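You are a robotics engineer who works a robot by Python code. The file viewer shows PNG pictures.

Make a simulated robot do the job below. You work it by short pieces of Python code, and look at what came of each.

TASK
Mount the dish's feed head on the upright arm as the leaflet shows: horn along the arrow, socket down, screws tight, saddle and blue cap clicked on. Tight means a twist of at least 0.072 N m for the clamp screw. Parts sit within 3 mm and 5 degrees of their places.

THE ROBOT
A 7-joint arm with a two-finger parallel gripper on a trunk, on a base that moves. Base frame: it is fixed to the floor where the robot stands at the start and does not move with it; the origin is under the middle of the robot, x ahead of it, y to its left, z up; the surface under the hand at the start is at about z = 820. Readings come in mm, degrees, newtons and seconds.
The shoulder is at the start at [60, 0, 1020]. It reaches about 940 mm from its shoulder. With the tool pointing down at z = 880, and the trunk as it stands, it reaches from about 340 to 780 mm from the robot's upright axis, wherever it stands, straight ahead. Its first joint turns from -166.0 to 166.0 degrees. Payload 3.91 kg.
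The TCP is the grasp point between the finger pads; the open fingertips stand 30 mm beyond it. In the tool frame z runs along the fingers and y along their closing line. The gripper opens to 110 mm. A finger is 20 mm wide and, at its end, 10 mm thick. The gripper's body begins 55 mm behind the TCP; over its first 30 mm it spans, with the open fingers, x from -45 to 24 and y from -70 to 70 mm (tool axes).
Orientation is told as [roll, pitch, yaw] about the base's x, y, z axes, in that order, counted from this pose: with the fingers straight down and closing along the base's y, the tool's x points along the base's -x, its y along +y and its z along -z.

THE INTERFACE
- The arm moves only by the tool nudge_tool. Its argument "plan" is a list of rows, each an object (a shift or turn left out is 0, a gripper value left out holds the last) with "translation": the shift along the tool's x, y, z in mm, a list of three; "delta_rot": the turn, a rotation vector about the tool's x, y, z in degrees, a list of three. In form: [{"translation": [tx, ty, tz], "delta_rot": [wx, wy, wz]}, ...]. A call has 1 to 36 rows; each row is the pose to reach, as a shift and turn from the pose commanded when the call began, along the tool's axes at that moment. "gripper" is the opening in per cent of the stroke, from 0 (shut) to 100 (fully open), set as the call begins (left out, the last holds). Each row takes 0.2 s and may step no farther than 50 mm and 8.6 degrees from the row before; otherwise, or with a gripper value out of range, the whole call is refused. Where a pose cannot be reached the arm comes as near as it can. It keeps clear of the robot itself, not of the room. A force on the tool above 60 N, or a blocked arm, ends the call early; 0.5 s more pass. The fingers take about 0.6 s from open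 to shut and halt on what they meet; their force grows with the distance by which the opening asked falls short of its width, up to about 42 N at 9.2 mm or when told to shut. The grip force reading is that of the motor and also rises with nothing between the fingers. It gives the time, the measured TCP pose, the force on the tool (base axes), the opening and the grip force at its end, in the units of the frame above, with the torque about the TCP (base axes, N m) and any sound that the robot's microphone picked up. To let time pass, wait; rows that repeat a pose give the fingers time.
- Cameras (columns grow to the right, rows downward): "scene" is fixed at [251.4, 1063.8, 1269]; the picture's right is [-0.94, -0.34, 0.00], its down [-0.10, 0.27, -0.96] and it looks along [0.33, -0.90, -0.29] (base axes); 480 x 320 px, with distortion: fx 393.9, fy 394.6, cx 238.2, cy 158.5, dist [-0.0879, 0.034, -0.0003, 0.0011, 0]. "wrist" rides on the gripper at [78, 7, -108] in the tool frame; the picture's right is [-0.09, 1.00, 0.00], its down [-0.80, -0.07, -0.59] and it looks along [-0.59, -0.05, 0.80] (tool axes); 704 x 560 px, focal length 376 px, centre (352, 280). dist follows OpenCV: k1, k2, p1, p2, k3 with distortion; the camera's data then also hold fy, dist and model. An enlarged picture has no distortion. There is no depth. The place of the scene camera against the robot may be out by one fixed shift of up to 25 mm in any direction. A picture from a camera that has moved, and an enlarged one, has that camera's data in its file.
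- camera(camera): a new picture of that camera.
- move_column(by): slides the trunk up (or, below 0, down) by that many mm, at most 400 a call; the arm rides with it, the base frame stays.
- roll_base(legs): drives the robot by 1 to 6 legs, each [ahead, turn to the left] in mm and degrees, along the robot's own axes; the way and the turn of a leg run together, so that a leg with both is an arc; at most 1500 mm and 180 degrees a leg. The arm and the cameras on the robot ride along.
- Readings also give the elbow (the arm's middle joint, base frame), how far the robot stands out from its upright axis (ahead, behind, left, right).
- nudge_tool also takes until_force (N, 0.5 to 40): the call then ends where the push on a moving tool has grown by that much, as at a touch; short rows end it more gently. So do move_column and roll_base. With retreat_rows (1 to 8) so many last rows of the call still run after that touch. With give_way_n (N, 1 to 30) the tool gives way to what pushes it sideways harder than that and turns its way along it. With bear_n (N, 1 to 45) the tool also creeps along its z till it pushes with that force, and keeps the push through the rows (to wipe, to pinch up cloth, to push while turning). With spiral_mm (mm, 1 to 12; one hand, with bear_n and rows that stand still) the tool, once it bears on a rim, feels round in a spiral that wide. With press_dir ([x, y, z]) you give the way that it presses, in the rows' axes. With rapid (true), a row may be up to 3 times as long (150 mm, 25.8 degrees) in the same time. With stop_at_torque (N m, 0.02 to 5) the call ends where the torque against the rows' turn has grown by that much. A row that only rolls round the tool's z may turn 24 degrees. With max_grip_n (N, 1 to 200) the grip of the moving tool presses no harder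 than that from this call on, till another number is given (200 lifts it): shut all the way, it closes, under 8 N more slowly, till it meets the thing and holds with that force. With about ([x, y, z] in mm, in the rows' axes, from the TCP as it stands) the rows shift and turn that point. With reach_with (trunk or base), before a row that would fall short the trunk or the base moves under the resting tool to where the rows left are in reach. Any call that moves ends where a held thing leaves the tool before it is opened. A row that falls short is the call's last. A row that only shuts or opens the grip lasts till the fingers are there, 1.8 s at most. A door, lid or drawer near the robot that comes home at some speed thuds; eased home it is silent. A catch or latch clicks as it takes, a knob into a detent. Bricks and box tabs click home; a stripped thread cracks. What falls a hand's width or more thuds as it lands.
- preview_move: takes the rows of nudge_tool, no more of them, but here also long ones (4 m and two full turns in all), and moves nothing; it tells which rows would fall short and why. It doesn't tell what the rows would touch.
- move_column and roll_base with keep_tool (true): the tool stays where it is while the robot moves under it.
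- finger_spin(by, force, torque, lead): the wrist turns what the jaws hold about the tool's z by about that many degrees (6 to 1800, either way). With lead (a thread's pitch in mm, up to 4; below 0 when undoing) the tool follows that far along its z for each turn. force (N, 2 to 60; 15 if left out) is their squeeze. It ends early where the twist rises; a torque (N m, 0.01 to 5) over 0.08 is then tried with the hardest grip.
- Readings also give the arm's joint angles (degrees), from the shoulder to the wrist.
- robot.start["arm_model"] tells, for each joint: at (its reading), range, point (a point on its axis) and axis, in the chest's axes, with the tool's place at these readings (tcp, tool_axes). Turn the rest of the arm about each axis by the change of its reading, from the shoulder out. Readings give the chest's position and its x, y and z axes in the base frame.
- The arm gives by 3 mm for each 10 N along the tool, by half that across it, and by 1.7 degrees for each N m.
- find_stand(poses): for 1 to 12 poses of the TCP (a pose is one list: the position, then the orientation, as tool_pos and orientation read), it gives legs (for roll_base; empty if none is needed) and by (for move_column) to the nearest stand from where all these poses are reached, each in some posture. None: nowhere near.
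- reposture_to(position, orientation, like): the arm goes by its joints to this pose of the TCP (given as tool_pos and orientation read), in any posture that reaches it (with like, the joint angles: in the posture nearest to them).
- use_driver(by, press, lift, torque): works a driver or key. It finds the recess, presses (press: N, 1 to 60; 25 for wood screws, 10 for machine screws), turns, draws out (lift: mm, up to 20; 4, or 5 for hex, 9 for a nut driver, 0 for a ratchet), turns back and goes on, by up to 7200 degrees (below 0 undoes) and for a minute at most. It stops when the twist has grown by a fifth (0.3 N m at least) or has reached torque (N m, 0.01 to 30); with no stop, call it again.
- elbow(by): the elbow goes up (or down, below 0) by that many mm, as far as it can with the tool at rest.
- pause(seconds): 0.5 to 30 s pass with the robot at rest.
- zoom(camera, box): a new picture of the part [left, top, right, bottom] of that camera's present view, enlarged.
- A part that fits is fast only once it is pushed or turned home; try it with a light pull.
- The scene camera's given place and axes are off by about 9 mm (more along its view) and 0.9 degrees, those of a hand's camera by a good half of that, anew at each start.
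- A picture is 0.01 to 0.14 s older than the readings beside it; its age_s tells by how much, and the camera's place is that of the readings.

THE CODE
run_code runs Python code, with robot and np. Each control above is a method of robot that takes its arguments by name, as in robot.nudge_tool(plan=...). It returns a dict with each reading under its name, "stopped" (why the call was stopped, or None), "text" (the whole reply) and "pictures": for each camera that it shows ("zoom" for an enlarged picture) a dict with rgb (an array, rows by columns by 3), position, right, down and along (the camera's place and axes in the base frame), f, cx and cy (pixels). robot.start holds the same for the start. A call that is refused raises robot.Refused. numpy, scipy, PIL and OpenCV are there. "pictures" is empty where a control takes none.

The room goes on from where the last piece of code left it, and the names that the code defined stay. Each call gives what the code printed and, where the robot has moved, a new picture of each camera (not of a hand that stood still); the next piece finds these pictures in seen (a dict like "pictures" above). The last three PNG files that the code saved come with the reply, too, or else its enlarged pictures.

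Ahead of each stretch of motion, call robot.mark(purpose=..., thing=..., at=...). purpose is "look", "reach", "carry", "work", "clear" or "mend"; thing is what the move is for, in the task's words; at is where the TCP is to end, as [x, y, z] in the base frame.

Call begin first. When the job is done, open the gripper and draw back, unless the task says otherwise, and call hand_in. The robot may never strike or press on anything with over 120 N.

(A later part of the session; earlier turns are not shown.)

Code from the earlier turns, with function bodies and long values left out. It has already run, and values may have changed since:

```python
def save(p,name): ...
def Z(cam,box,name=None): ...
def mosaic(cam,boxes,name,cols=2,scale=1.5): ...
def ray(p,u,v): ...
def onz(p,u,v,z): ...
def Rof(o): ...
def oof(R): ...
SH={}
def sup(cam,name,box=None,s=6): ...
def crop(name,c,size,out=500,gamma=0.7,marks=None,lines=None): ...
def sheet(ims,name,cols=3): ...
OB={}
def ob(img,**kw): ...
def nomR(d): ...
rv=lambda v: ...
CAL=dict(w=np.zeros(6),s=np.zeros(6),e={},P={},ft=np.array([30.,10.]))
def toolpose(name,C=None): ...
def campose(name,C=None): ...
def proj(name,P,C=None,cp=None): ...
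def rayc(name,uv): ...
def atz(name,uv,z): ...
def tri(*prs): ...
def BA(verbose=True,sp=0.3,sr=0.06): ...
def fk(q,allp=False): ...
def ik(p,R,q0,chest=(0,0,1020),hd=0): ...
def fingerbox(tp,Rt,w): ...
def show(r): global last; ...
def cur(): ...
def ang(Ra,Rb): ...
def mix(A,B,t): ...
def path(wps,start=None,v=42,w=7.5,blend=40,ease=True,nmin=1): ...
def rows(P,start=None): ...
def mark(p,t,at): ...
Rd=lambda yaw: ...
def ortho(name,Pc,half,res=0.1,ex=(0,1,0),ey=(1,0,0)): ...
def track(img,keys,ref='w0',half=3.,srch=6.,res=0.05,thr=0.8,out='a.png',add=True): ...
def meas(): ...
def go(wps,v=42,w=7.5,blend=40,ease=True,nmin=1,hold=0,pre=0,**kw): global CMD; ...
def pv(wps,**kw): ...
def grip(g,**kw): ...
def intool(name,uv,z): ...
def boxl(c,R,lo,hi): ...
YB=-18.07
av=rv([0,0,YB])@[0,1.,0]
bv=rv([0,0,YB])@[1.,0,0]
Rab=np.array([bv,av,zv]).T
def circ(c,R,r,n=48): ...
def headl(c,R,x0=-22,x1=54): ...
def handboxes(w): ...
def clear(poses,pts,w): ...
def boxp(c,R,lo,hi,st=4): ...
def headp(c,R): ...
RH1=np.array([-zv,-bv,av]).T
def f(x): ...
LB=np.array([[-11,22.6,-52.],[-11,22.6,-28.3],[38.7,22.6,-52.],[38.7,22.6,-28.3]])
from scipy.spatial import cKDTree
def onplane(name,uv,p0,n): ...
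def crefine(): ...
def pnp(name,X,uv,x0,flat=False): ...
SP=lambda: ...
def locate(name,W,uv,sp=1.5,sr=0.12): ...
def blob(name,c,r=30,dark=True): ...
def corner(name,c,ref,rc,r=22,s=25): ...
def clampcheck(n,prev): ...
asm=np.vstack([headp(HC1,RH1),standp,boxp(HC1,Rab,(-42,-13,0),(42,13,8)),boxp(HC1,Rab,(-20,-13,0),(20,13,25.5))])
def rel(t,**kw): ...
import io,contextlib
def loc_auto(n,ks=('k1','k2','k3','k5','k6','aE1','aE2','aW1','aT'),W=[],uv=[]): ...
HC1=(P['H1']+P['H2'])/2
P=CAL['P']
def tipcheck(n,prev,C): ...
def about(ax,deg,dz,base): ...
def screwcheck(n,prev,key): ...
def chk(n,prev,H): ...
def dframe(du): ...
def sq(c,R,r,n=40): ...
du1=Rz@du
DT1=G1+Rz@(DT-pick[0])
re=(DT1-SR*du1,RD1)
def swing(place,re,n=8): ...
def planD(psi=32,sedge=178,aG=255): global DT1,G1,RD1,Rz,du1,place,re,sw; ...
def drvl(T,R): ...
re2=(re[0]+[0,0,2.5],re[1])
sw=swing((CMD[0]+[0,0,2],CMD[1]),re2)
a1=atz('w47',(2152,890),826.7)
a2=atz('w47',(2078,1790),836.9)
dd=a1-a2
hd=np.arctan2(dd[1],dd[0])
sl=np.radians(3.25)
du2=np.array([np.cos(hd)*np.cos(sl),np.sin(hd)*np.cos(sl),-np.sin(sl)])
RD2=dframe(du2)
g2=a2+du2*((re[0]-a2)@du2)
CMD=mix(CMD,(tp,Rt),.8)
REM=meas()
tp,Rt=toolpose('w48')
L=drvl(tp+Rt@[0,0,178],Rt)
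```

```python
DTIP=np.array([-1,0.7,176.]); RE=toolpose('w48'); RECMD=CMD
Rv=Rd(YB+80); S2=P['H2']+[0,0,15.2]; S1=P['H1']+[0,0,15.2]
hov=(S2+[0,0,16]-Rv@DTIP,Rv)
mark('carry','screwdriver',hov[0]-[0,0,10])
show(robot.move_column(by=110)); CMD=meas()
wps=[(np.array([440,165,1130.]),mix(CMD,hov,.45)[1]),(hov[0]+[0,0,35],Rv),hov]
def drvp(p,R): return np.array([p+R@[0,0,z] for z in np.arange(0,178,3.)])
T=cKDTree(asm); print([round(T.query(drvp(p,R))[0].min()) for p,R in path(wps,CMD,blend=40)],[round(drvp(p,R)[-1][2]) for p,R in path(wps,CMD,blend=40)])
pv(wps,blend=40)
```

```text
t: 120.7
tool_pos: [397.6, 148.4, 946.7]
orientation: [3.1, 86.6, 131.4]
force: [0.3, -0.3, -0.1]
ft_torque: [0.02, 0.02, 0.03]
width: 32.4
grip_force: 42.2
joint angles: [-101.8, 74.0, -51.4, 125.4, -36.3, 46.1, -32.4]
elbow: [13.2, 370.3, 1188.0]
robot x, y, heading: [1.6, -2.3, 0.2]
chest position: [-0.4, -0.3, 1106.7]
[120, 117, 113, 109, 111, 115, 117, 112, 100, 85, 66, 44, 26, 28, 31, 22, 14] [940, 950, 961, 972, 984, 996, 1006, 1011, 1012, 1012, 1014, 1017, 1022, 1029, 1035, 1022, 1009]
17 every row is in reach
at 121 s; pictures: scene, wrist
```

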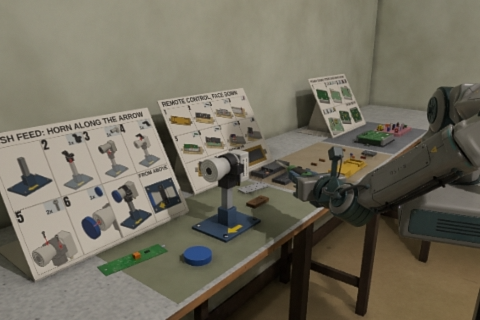

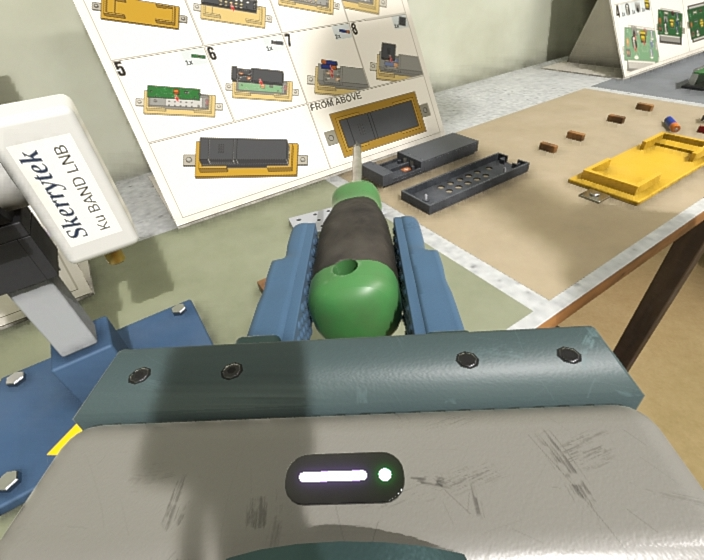

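```python
wps=[(np.array([440,165,1140.]),mix(CMD,hov,.45)[1]),(hov[0]+[0,0,42],Rv),hov]
go(wps,blend=40)
sup('wrist','w49',[0,0,704,360]); sup('scene','s49',[190,70,260,190]); SH['s49']['same']='w49'
CAL['e']['w49']=np.zeros(6); loc_auto('w49',ks=('k3','k4','k5','aW1','aT','aE1'))
tp,Rt=toolpose('w49'); L=drvl(tp+Rt@DTIP,Rt)
sheet([crop('w49',(2200,880),600,750,.6,lines=[proj('w49',l) for l in L[:1]],marks=[proj('w49',q) for q in (S1,S2)]),crop('s49',proj('s49',S2+[0,0,12]),120,750,.6,lines=[proj('s49',l) for l in L],marks=[proj('s49',S2)])],'a.png',2)
sheet([crop('s49',proj('s49',S2+[0,0,100]),560,900,.6,lines=[proj('s49',l) for l in L])],'b.png',1)
```

```text
rows 17
t: 124.5
tool_pos: [600.3, 214.0, 1187.2]
orientation: [-0.1, -0.1, 62.0]
force: [-0.2, 0.2, -0.5]
ft_torque: [0.01, 0.0, 0.02]
width: 32.4
grip_force: 42.2
joint angles: [-48.2, 38.1, -48.0, 68.5, 27.5, 84.3, -57.7]
elbow: [248.8, 171.8, 1390.6]
joints allow a turn about the tool's z of: [250.0, -130.0]
robot x, y, heading: [1.6, -2.3, 0.2]
chest position: [0.4, 0.2, 1109.5]
aim [ 599.7   214.04 1185.85] [ 0.    0.   61.93] meas [ 600.38  213.73 1187.09] [-0.13  0.01 61.92]
[]
Traceback (most recent call last):
  File "code53", line 5, in loc_auto
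    ks=[k for k in ks if (n,k) in OB]; print(ks); locate(n,[P[k] for k in ks]+list(W),[OB.pop((n,k)) for k in ks]+list(uv))
                                                  ~~~~~~^^^^^^^^^^^^^^^^^^^^^^^^^^^^^^^^^^^^^^^^^^^^^^^^^^^^^^^^^^^^^^^^^^^
  File "code43", line 5, in locate
    s=least_squares(f,np.zeros(6)); CAL['e'][name]=s.x; print('locate',s.x,'res',s.fun[:-6].round(1))
  File "code43", line 4, in f
    CAL['e'][name]=e; return np.concatenate([(proj(name,np.array(W))-np.array(uv)).ravel(),e/np.array([sp]*3+[sr]*3)])
                                              ~~~~^^^^^^^^^^^^^^^^^^
  File "code8", line 36, in proj
    d=SH[name]; o,Rc=cp or campose(name,C); q=(np.asarray(P,float)-o)@Rc
                                               ~~~~~~~~~~~~~~~~~~~^~
ValueError: operands could not be broadcast together with shapes (0,) (3,)
at 124 s; pictures: scene, wrist, c.png
```

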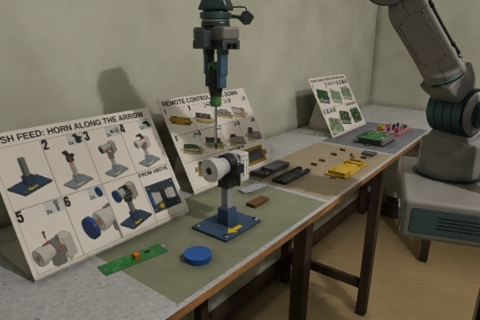

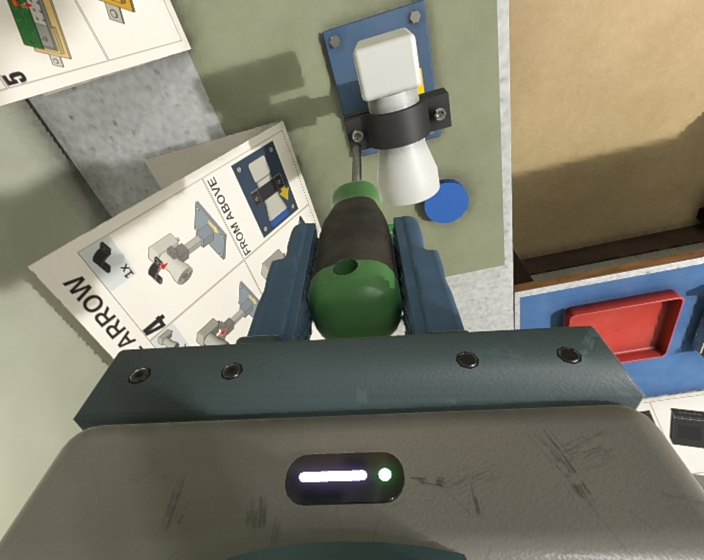

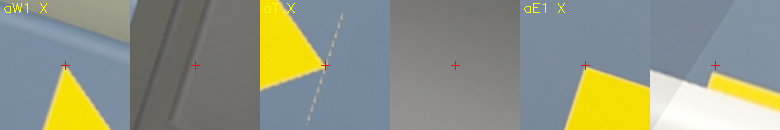

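```python
CAL['e']['w49']=np.zeros(6)
tp,Rt=toolpose('w49'); L=drvl(tp+Rt@DTIP,Rt)
sheet([crop('w49',(2150,860),250,533,.6,lines=[proj('w49',l) for l in L[:1]],marks=[proj('w49',q) for q in (S1,S2)]),crop('w49',proj('w49',S1),120,533,.6,marks=[proj('w49',S1)]),crop('s49',proj('s49',S2+[0,0,12]),120,533,.6,marks=[proj('s49',S2),proj('s49',tp+Rt@DTIP)]),
 crop('w49',proj('w49',P['bA']),120,533,.6,marks=[proj('w49',P['bA'])]),crop('w49',proj('w49',P['bD']),120,533,.6,marks=[proj('w49',P['bD'])]),crop('s49',proj('s49',S2+[0,0,125]),160,533,.6,lines=[proj('s49',l) for l in L])],'a.png',3)
```

```text
at 124 s; pictures: a.png
```

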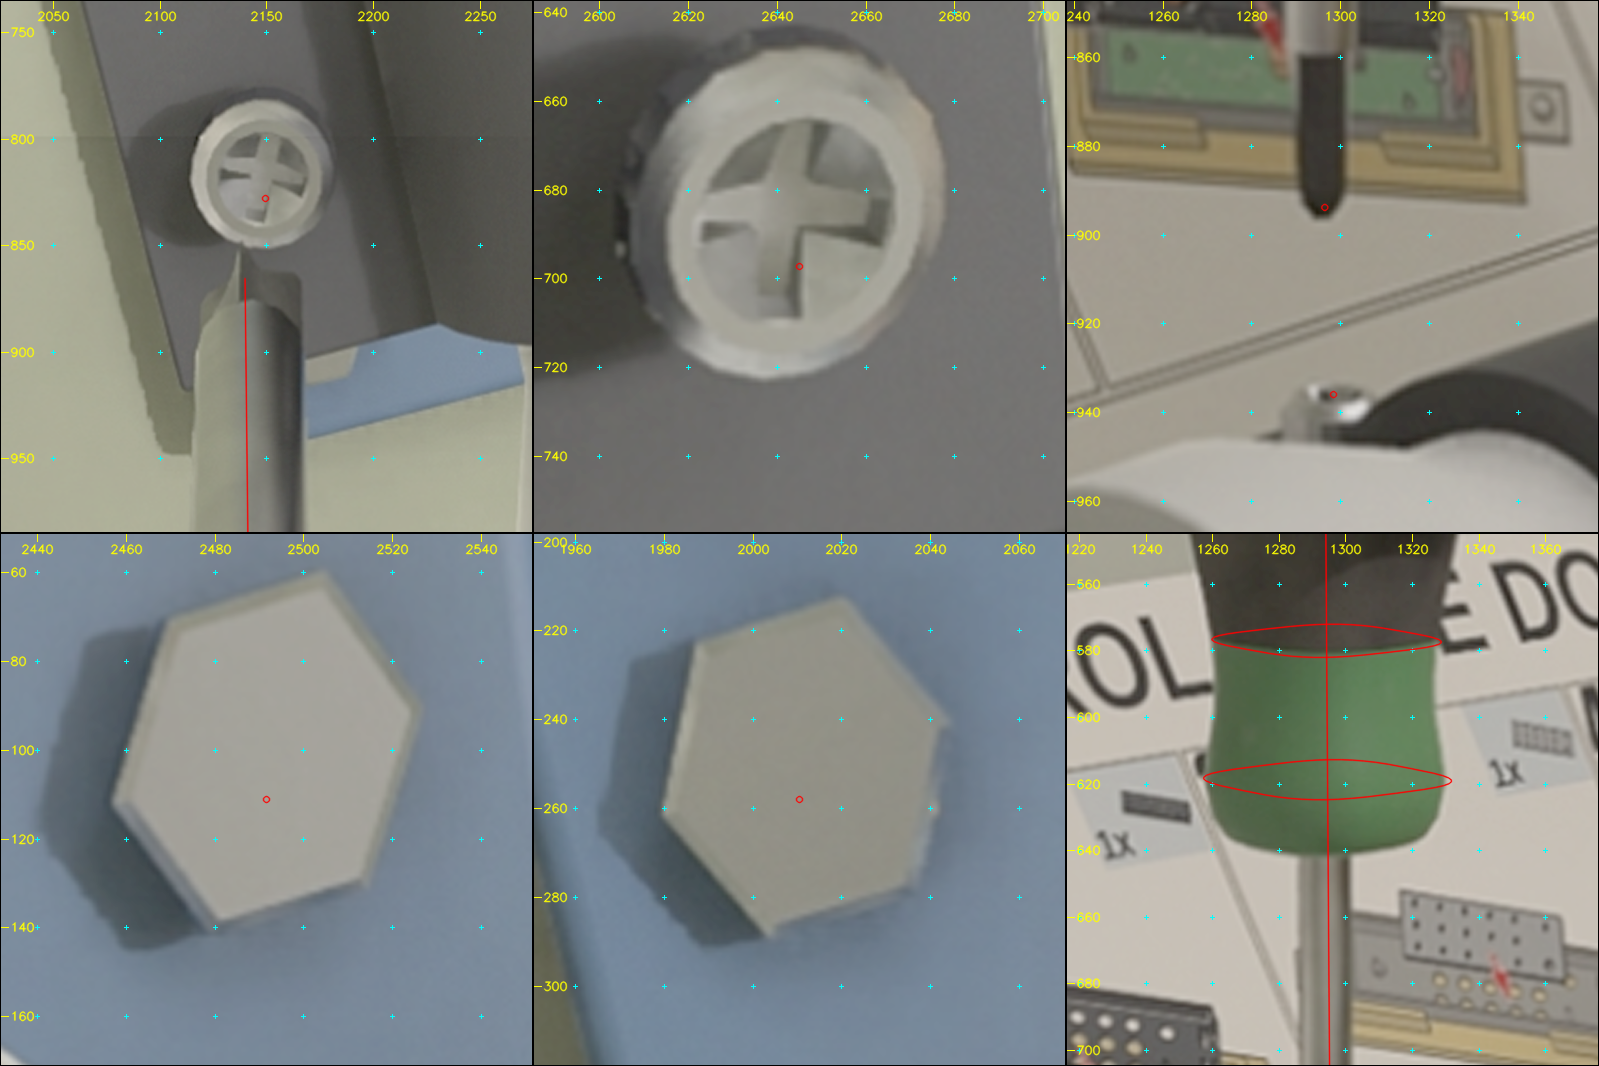

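```python
locate('w49',[S2,S1,P['bA'],P['bD']],[(2148.5,818),(2644.5,686.5),(2492,100.5),(2011.5,250.5)])
tp,Rt=toolpose('w49')
T,e=tri(('w49',(2140.5,864)),('s49',(1295.7,896))); DTIP=Rt.T@(T-tp); print(DTIP,e,(T-S2)@Rab,oof(Rt))
CMD=mix(CMD,(tp,Rt),.8)
go([(S2+[0,0,6]-Rv@DTIP,Rv)],v=5)
def drvcheck(n,prev,S):
    sup('wrist',n,[300,0,480,170]); CAL['e'][n]=CAL['e'][prev].copy(); sup('scene','s_',[195,135,260,180])
    W=[];uv=[]
    for k,q,h in(('S1',S1,5),('S2',S2,3.5),('bA',P['bA'],7),('bD',P['bD'],7)):
        if q is S: continue
        OB[('w49',k+'4')]=proj('w49',q); P[k+'4']=q.copy()
        with contextlib.redirect_stdout(io.StringIO()): track(n,[k+'4'],ref='w49',half=h,srch=4,out='b.png',thr=0.7)
        OB.pop(('w49',k+'4'))
        if (n,k+'4') in OB: W.append(q); uv.append(OB.pop((n,k+'4')))
    if W: locate(n,W,uv)
    tp,Rt=toolpose(n); q=(tp+Rt@DTIP-S)@Rab; print('tip-screw',q,oof(Rt))
    sheet([crop(n,(2150,860),250,600,.6,marks=[proj(n,S),proj(n,tp+Rt@DTIP)]),crop('s_',proj('s_',S+[0,0,5]),100,600,.6,marks=[proj('s_',S),proj('s_',tp+Rt@DTIP)])],'b.png',2); return q
q=drvcheck('w50','w49',S2)
```

```text
locate [ 0.15  1.01  0.62 -0.   -0.1  -0.09] res [ 0.2  0.1  0.1 -0.2  0.2  1.  -0.7 -0.9]
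[ -0.93   0.96 177.17] [0.29, 0.29] [ 1.11  0.66 16.65] [-0.24  0.   61.79]
rows 4
t: 125.7
tool_pos: [600.7, 214.1, 1176.2]
orientation: [-0.1, 0.0, 62.0]
force: [0.8, -0.2, -0.9]
ft_torque: [-0.01, 0.0, 0.0]
width: 32.4
grip_force: 42.4
joint angles: [-48.7, 38.0, -47.8, 70.5, 27.3, 82.6, -58.0]
elbow: [248.8, 169.9, 1393.2]
joints allow a turn about the tool's z of: [250.0, -130.0]
robot x, y, heading: [1.6, -2.3, 0.2]
chest position: [0.5, 0.2, 1109.5]
aim [ 599.96  213.98 1177.02] [ 0.    0.   61.93] meas [ 600.18  214.03 1176.13] [-0.2   0.02 61.94]
locate [-0.8   0.2   0.74 -0.03  0.06 -0.03] res [ 0.   0.1  0.2  0.  -0.1 -0.2]
tip-screw [-0.26 -0.37  5.82] [-0.2   0.07 61.88]
at 126 s; pictures: scene, wrist, b.png
```

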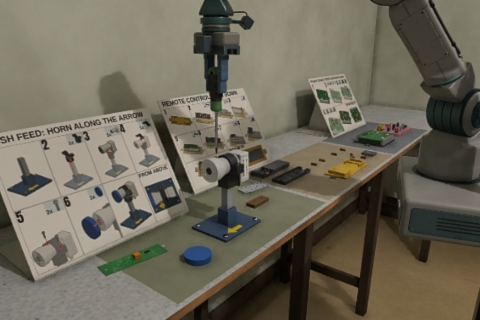

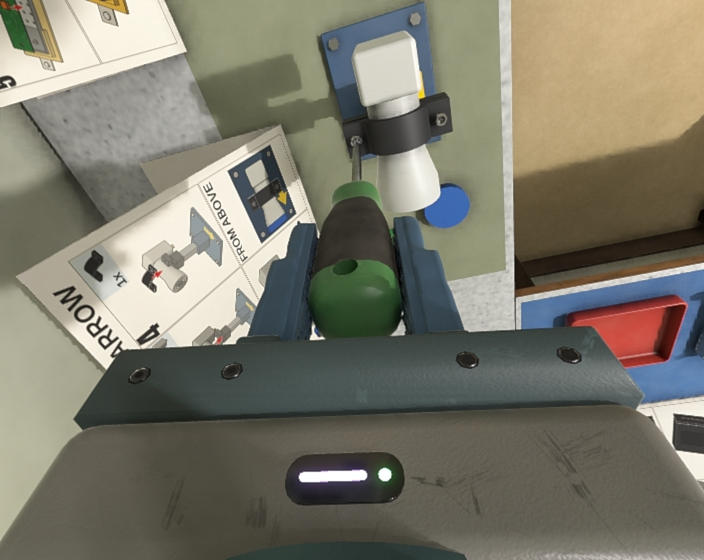

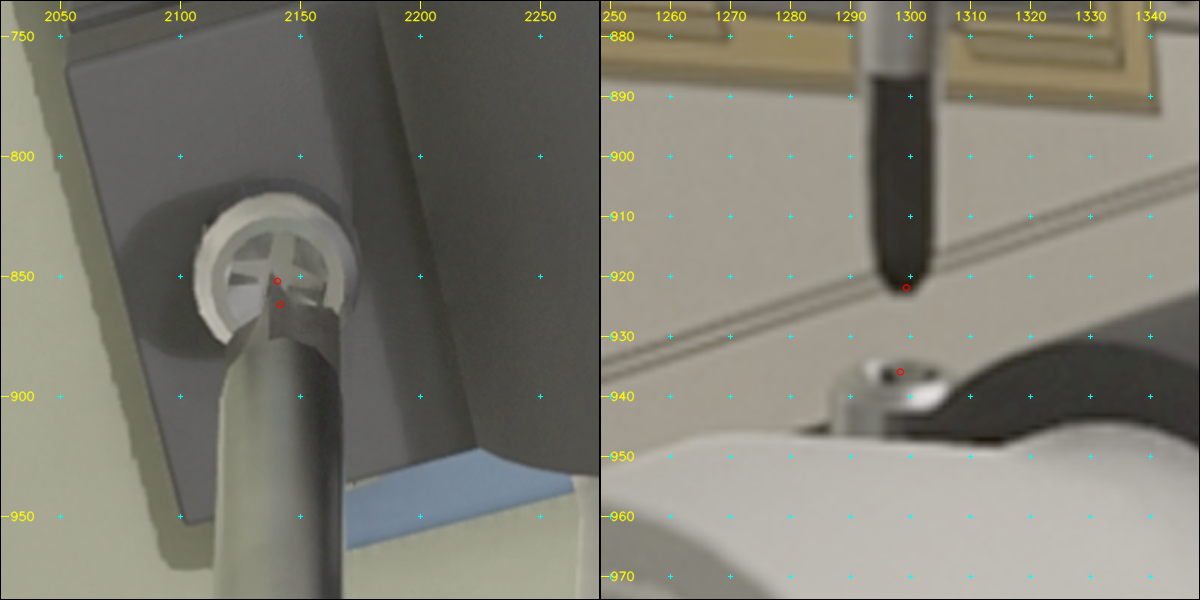

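```python
mark('work','clamp screw',CMD[0]-[0,0,10])
r=show(robot.use_driver(by=2400,press=10,lift=4,torque=0.14))
CMD=meas(); print(CMD[0],oof(CMD[1]))
sup('scene','s51',[195,135,260,185]); sup('wrist','w51',[250,50,480,240])
sheet([crop('w51',(2150,860),700,700,.6),crop('s51',(1360,965),220,700,.5,marks=[proj('s51',S2),proj('s51',S1)])],'b.png',2)
```

```text
t: 183.7
tool_pos: [599.4, 214.1, 1173.0]
orientation: [-0.3, 0.5, -145.2]
force: [-0.4, 0.0, -0.8]
ft_torque: [0.02, 0.01, 0.01]
width: 32.4
grip_force: 41.7
joint angles: [-50.3, 39.2, -51.3, 71.4, 30.4, 82.5, 147.3]
elbow: [249.0, 182.9, 1392.0]
robot x, y, heading: [1.6, -2.3, 0.2]
chest position: [0.4, 0.2, 1109.6]
turned: 989.0
[ 599.71  214.76 1172.36] [  -0.45    0.4  -145.2 ]
at 184 s; pictures: scene, wrist, b.png
```

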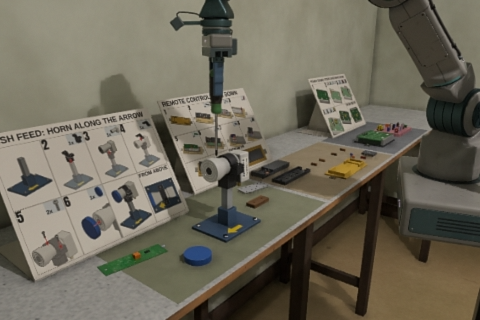

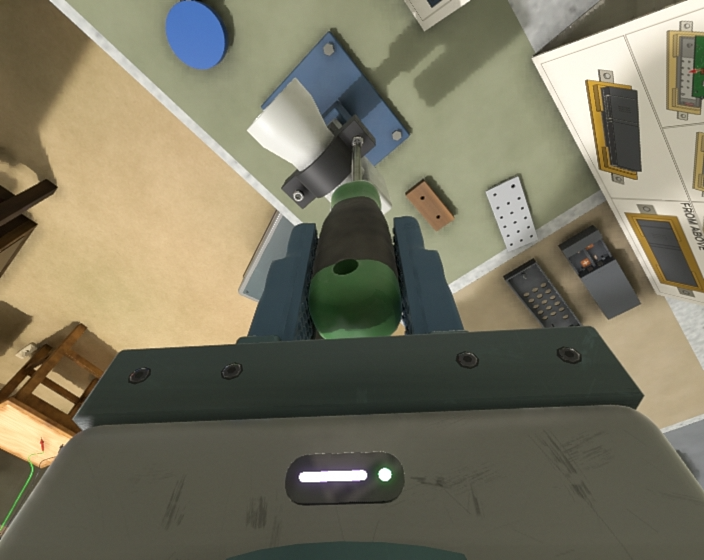

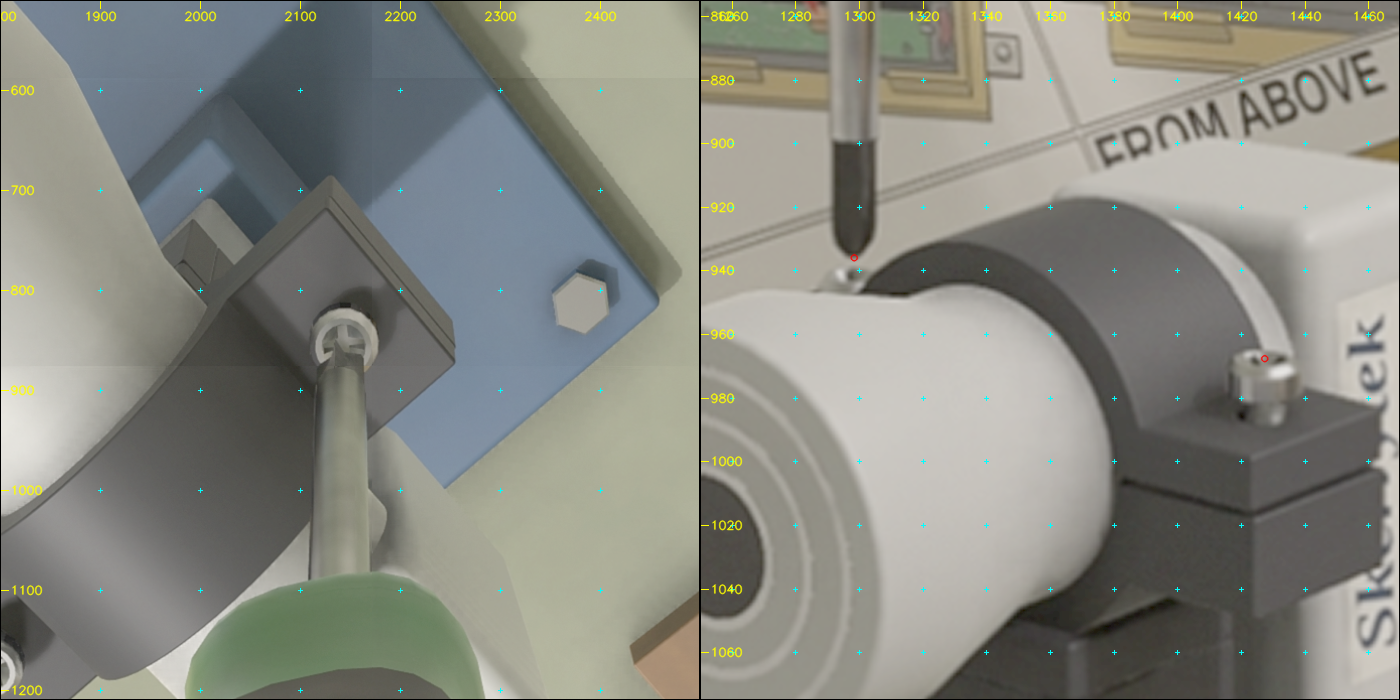

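```python
print({k:v for k,v in r.items() if k not in('pictures','text')}['stopped'])
r=show(robot.use_driver(by=1500,press=10,lift=4,torque=0.14))
CMD=meas(); print(CMD[0],oof(CMD[1]))
sup('scene','s52',[195,135,260,185]); sup('wrist','w52',[250,50,480,240])
sheet([crop('w52',(2150,860),700,700,.6),crop('s52',(1360,965),220,700,.5,marks=[proj('s52',S2),proj('s52',S1)])],'b.png',2)
```

```text
None
t: 217.2
tool_pos: [599.0, 213.7, 1164.7]
orientation: [-0.2, 0.3, -67.5]
force: [1.1, -0.5, -0.6]
ft_torque: [0.03, -0.04, -0.05]
width: 32.5
grip_force: 41.4
joint angles: [-35.1, 33.1, -22.3, 71.5, 12.5, 77.9, 81.0]
elbow: [259.8, 125.5, 1406.4]
robot x, y, heading: [1.6, -2.3, 0.2]
chest position: [-0.2, -0.3, 1109.2]
turned: 726.0
stopped: the twist has grown
[ 599.04  214.56 1164.88] [ -0.17   0.28 -67.53]
at 217 s; pictures: scene, wrist, b.png
```

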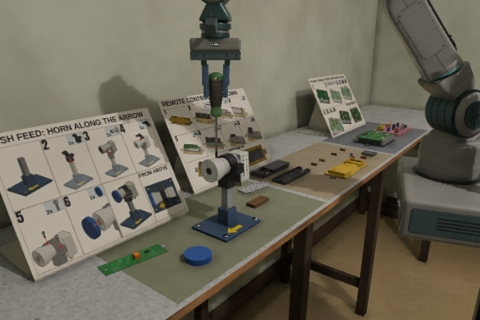

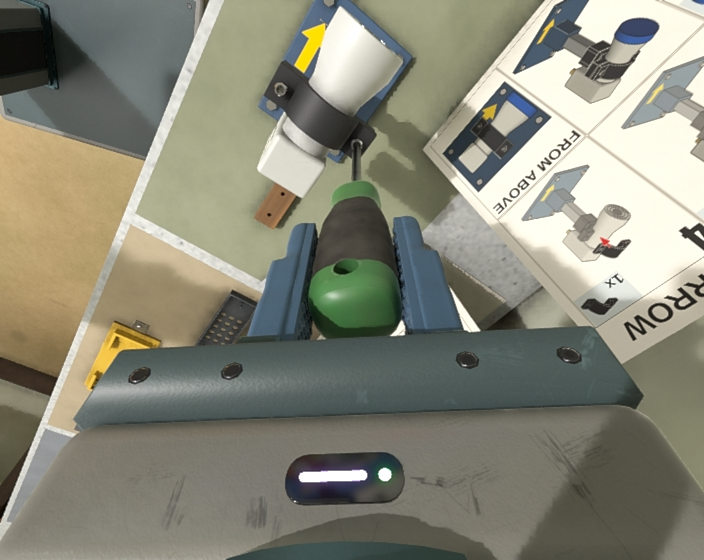

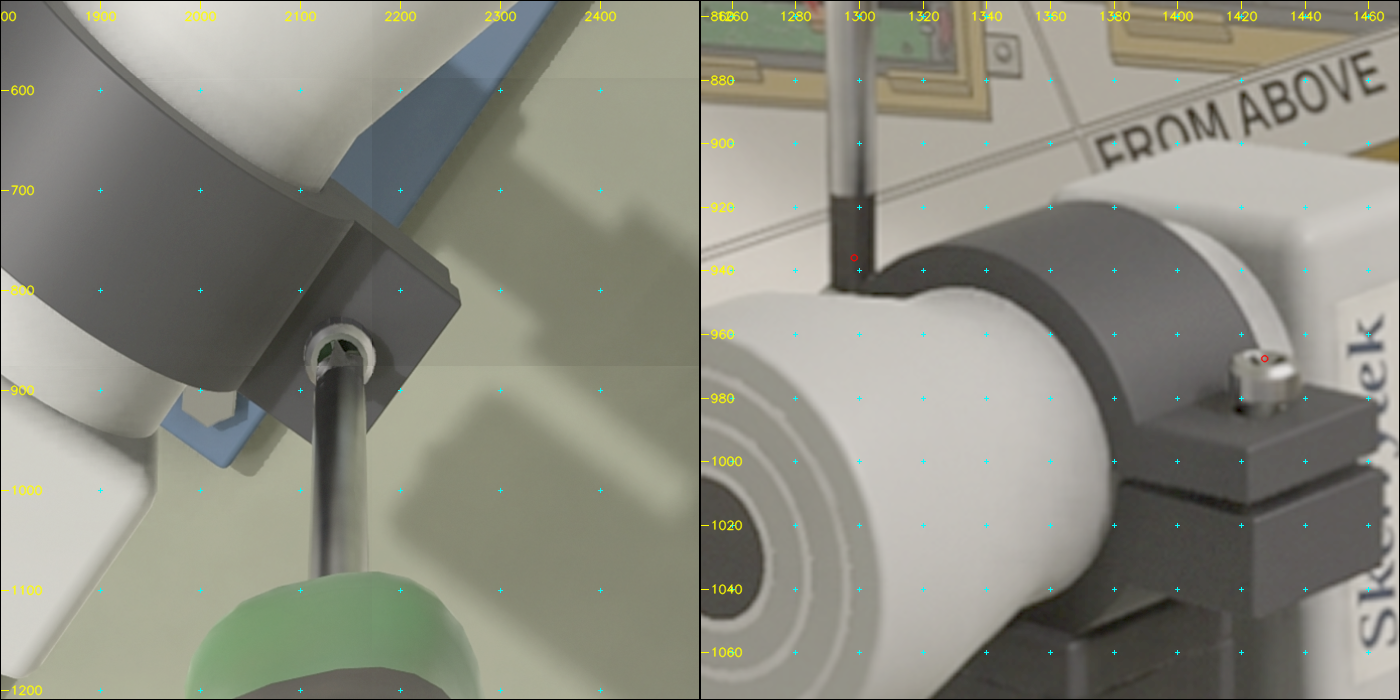

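```python
def twistcheck():
    global CMD
    m0=meas()
    pl=[dict(translation=[0,0,1.5]),dict(translation=[0,0,3.])]+[dict(translation=[0,0,3.],delta_rot=[0,0,float(a)]) for a in np.arange(1.5,31,1.5)]
    r=show(robot.nudge_tool(plan=pl,about=[float(x) for x in DTIP],stop_at_torque=0.1))
    CMD=meas(); print('rolled',ang(m0[1],CMD[1]),CMD[0]-m0[0])
twistcheck()
```

```text
t: 218.8
tool_pos: [598.8, 213.3, 1164.7]
orientation: [0.0, 0.4, -71.7]
force: [-0.3, -0.2, -0.2]
ft_torque: [0.01, -0.02, 0.0]
width: 32.5
grip_force: 41.9
joint angles: [-35.6, 33.0, -23.1, 71.8, 13.0, 77.7, 84.8]
elbow: [261.4, 123.5, 1409.3]
joints allow a turn about the tool's z of: [100.0, -280.0]
robot x, y, heading: [1.6, -2.3, 0.2]
chest position: [-0.2, -0.3, 1109.3]
stopped in row 7: the torque grew by the amount asked; the commanded pose is now the measured one
rolled 4.283894551982952 [ 0.47 -0.51 -0.25]
at 219 s; pictures: scene, wrist
```

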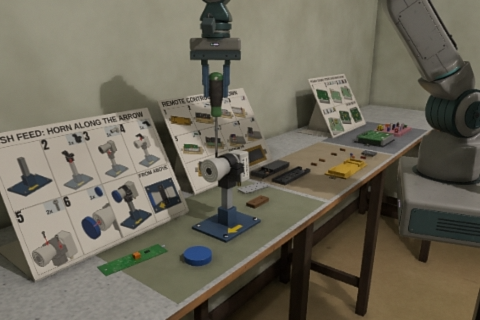

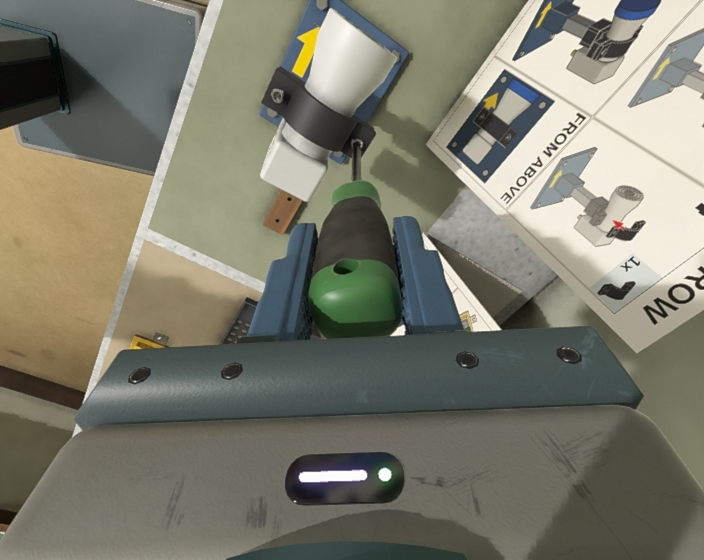

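```python
Rv=Rd(-12); hov=(S1+[0,0,6.5]-Rv@DTIP,Rv)
mark('reach','clamp screw',hov[0])
go([(CMD[0]+[0,0,14],CMD[1]),(CMD[0]+[0,0,36],mix(CMD,hov,.15)[1]),(hov[0]+[0,0,24],mix(CMD,hov,.9)[1]),hov],blend=12,v=18)
def drvcheck2(n,S):
    sup('wrist',n,[100,0,480,220]); CAL['e'][n]=np.zeros(6); sup('scene','s_',[195,135,260,180])
    loc_auto(n,ks=('k1','k2','k3','k5','k6','aW2','aT','aW1','aE1','aE2'))
    tp,Rt=toolpose(n); q=(tp+Rt@DTIP-S)@Rab; print('tip-screw',q,oof(Rt))
    sheet([crop(n,(2150,860),250,600,.6,marks=[proj(n,S),proj(n,tp+Rt@DTIP)]),crop('s_',proj('s_',S+[0,0,5]),100,600,.6,marks=[proj('s_',S),proj('s_',tp+Rt@DTIP)])],'b.png',2); return q
q=drvcheck2('w53',S1)
```

```text
rows 11
t: 221.3
tool_pos: [535.1, 234.2, 1177.6]
orientation: [0.3, -0.1, -11.6]
force: [-0.5, -0.3, -1.4]
ft_torque: [0.03, 0.02, -0.02]
width: 32.5
grip_force: 41.9
joint angles: [-34.1, 23.2, -10.9, 83.3, 4.6, 73.9, 34.4]
elbow: [215.7, 98.7, 1442.0]
joints allow a turn about the tool's z of: [180.0, -220.0]
robot x, y, heading: [1.6, -2.3, 0.2]
chest position: [-0.2, -0.2, 1109.4]
aim [ 535.89  235.03 1177.53] [  0.   0. -12.] meas [ 534.65  235.18 1177.49] [  0.2   -0.01 -11.66]
['k1', 'k2', 'k3', 'k5', 'k6', 'aW2', 'aT', 'aW1', 'aE1', 'aE2']
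locate [ 0.08 -0.34  1.5  -0.04 -0.01 -0.05] res [-0.1  0.2  0.1  0.1 -0.1 -0.1 -0.2 -0.1 -0.1 -0.1 -0.2  0.2  0.4 -0.   0.1  0.1 -0.2 -0.3  0.   0.1]
tip-screw [-1.47  0.15  7.9 ] [  0.11   0.02 -11.74]
at 221 s; pictures: scene, wrist, c.png, b.png
```

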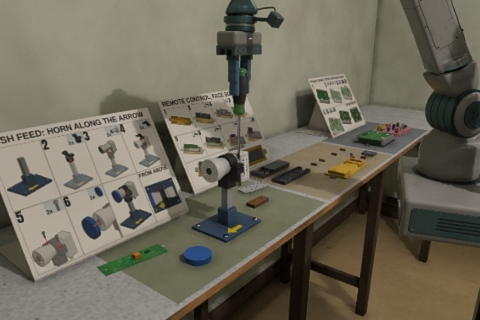

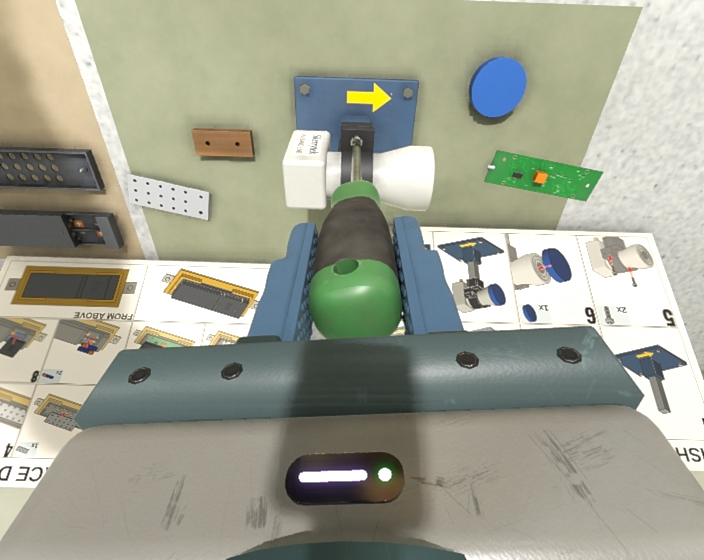

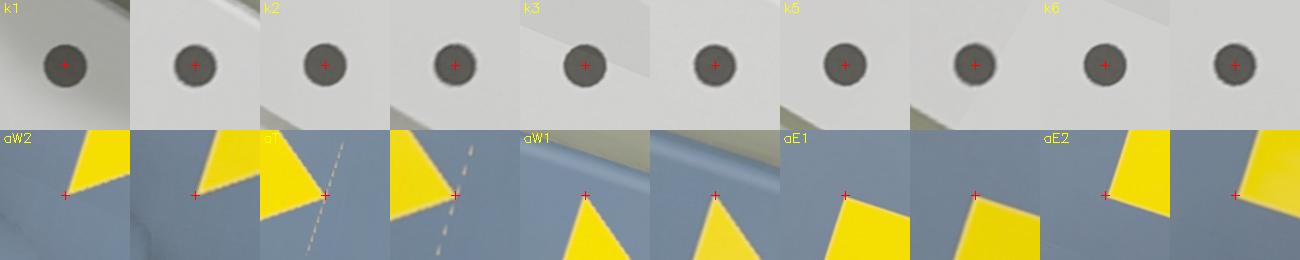

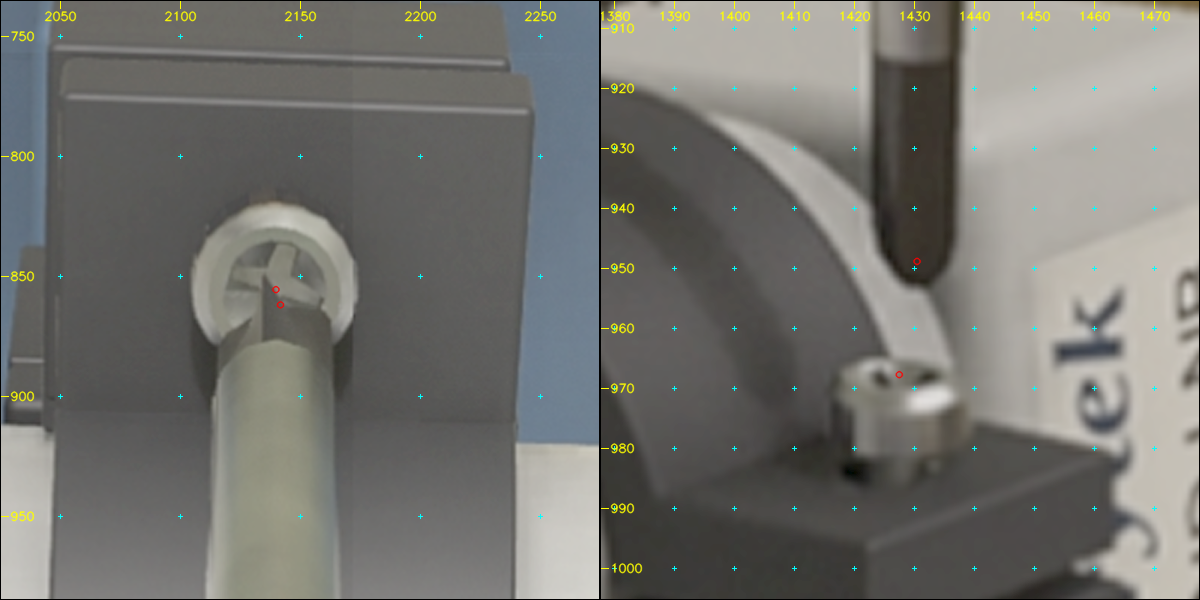

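```python
go([(CMD[0]+1.0*bv+0.2*av-[0,0,1.5],CMD[1])],ease=False)
mark('work','clamp screw',CMD[0]-[0,0,10])
r=show(robot.use_driver(by=2400,press=10,lift=4,torque=0.14))
CMD=meas(); print(CMD[0],oof(CMD[1]))
sup('scene','s54',[195,135,260,185]); sup('wrist','w54',[250,50,480,240])
sheet([crop('w54',(2150,860),700,700,.6),crop('s54',(1360,965),220,700,.5,marks=[proj('s54',S2),proj('s54',S1)])],'b.png',2)
```

```text
rows 1
t: 221.8
tool_pos: [534.4, 233.8, 1175.9]
orientation: [0.3, 0.0, -11.6]
force: [0.0, 0.3, -0.9]
ft_torque: [0.03, 0.0, 0.05]
width: 32.5
grip_force: 41.8
joint angles: [-34.0, 23.3, -10.9, 83.5, 4.6, 73.7, 34.3]
elbow: [215.7, 96.8, 1444.3]
joints allow a turn about the tool's z of: [180.0, -220.0]
robot x, y, heading: [1.6, -2.3, 0.2]
chest position: [-0.0, -0.3, 1109.4]
aim [ 536.9   234.91 1176.03] [  0.   0. -12.] meas [ 535.98  235.14 1176.06] [  0.1   -0.01 -11.72]
t: 280.0
tool_pos: [536.1, 235.8, 1172.0]
orientation: [-0.1, 0.3, -143.1]
force: [0.0, 0.0, -0.6]
ft_torque: [-0.02, 0.01, 0.0]
width: 32.5
grip_force: 42.0
joint angles: [-45.4, 25.1, -27.1, 83.8, 11.8, 73.5, 160.4]
elbow: [206.4, 123.2, 1438.3]
robot x, y, heading: [1.6, -2.3, 0.2]
chest position: [-0.3, 0.4, 1109.6]
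turned: 898.0
[ 535.84  235.24 1171.92] [  -0.14    0.32 -143.09]
at 280 s; pictures: scene, wrist, b.png
```

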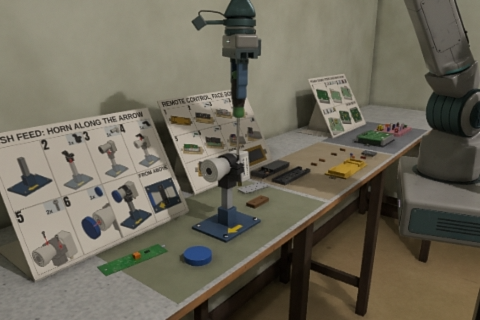

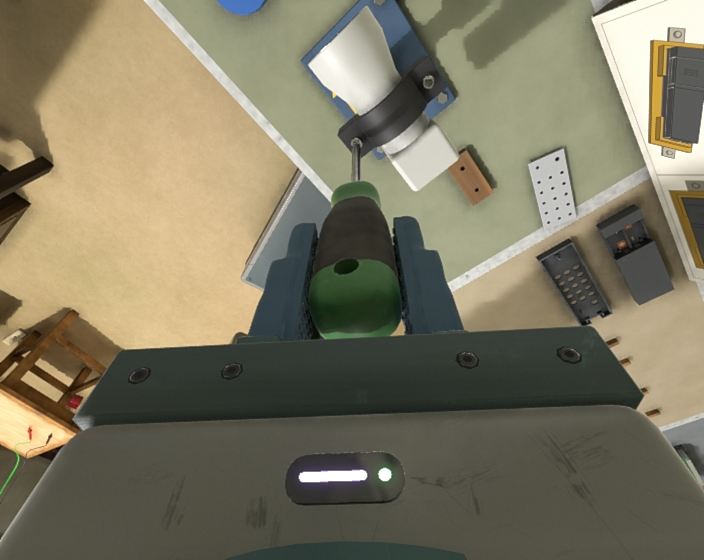

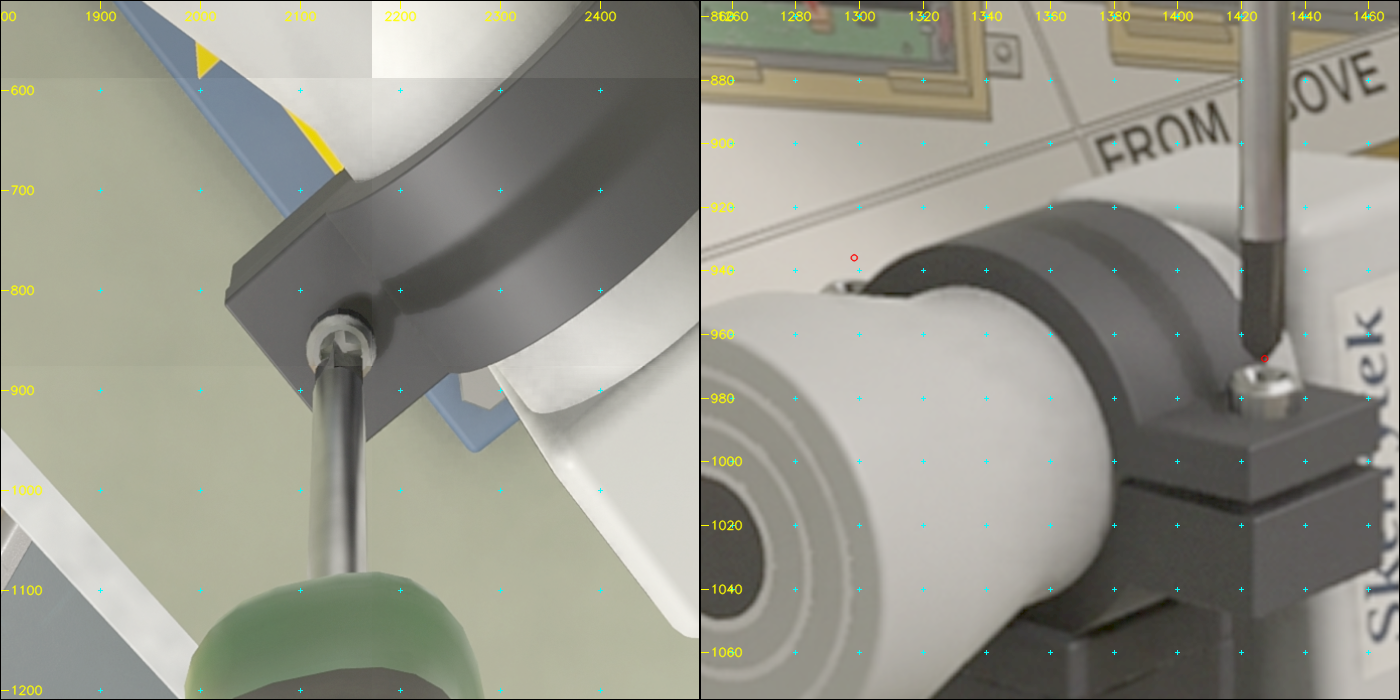

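```python
r=show(robot.use_driver(by=1500,press=10,lift=4,torque=0.14))
CMD=meas(); print(CMD[0],oof(CMD[1]))
sup('scene','s55',[195,135,260,185]); sup('wrist','w55',[250,50,480,240])
sheet([crop('w55',(2150,860),700,700,.6),crop('s55',(1360,965),220,700,.5,marks=[proj('s55',S2),proj('s55',S1)])],'b.png',2)
```

```text
t: 301.4
tool_pos: [536.8, 236.8, 1166.0]
orientation: [-0.1, 0.4, 110.4]
force: [-0.2, -0.1, 0.1]
ft_torque: [0.0, -0.08, 0.03]
width: 32.5
grip_force: 41.9
joint angles: [-11.1, 24.8, 21.6, 84.2, -9.8, 72.8, -76.5]
elbow: [244.1, 48.4, 1439.3]
robot x, y, heading: [1.6, -2.3, 0.2]
chest position: [-0.4, 0.2, 1109.4]
turned: 280.0
stopped: the twist has grown
[ 536.69  236.19 1166.15] [ -0.12   0.43 110.38]
at 302 s; pictures: scene, wrist, b.png
```

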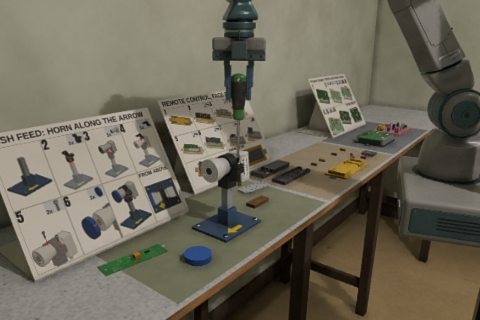

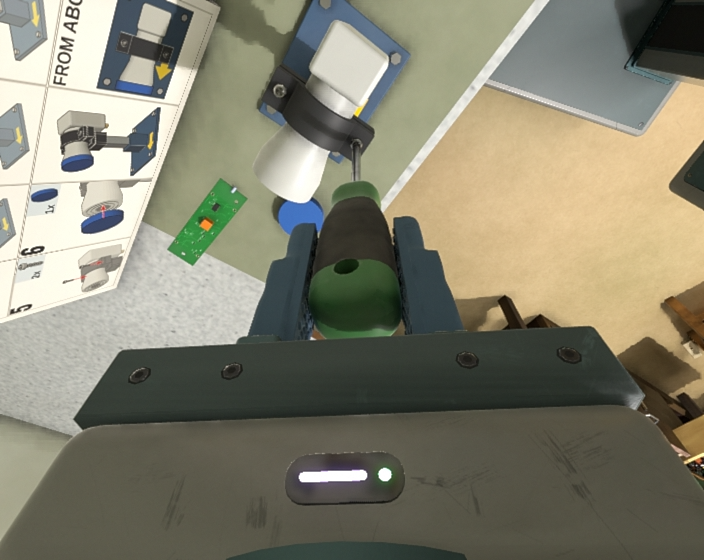

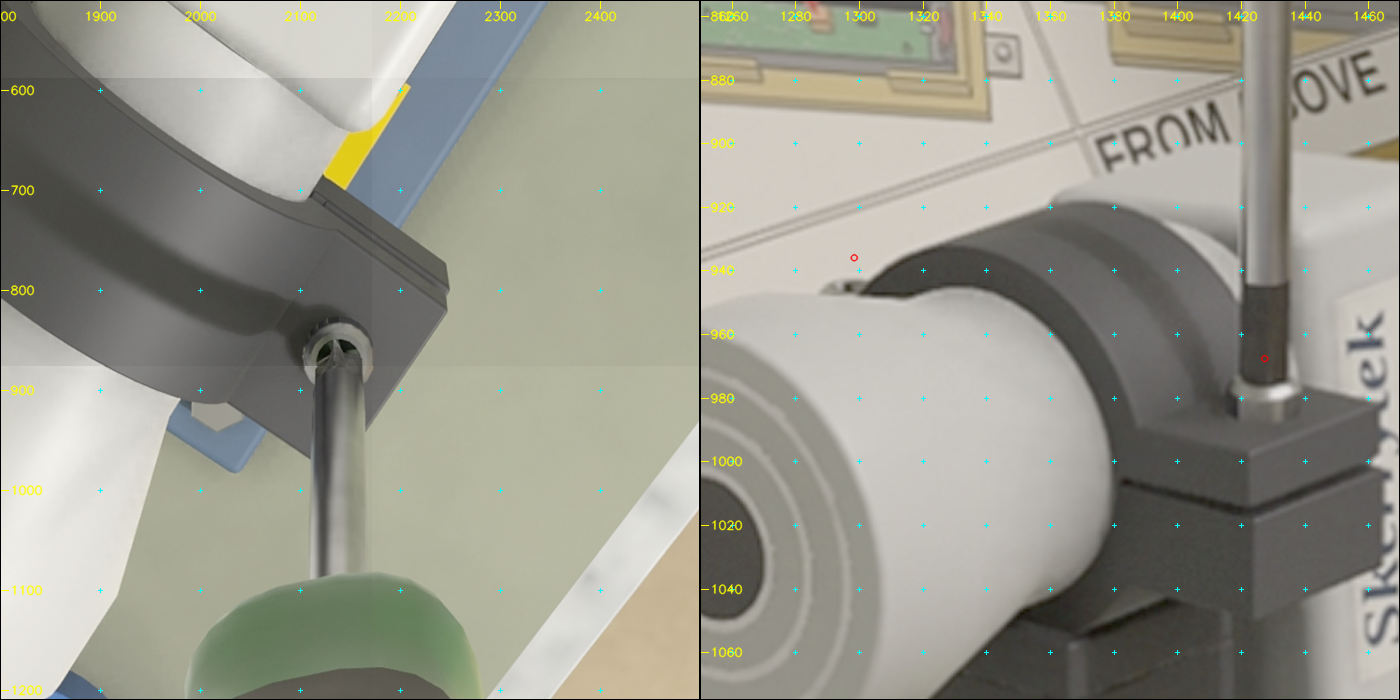

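```python
twistcheck()
sup('scene','s56',[195,135,260,195])
c=blob('s56',(1252,1027)); print(c,(onplane('s56',c,HC1,bv)-HC1)@Rab)
L=headl(HC1,RH1,x1=50)
sheet([crop('s56',(1360,1010),360,1000,.6,lines=[proj('s56',l) for l in L],marks=proj('s56',HC1+LB@RH1.T))],'b.png',1)
```

```text
t: 313.4
tool_pos: [536.3, 235.2, 1165.8]
orientation: [-0.5, 0.4, 80.5]
force: [-1.6, 1.2, 6.2]
ft_torque: [-0.07, 0.09, 0.02]
width: 32.5
grip_force: 41.7
joint angles: [-15.1, 24.1, 16.1, 84.5, -7.4, 72.3, -48.4]
elbow: [239.3, 58.2, 1443.5]
joints allow a turn about the tool's z of: [270.0, -160.0]
robot x, y, heading: [1.6, -2.3, 0.2]
chest position: [-0.7, 0.1, 1109.6]
rolled 29.93400405550872 [-1.26 -0.34 -0.24]
[1253.2  1027.23] [-0.   63.27 -0.16]
at 314 s; pictures: scene, wrist, b.png
```

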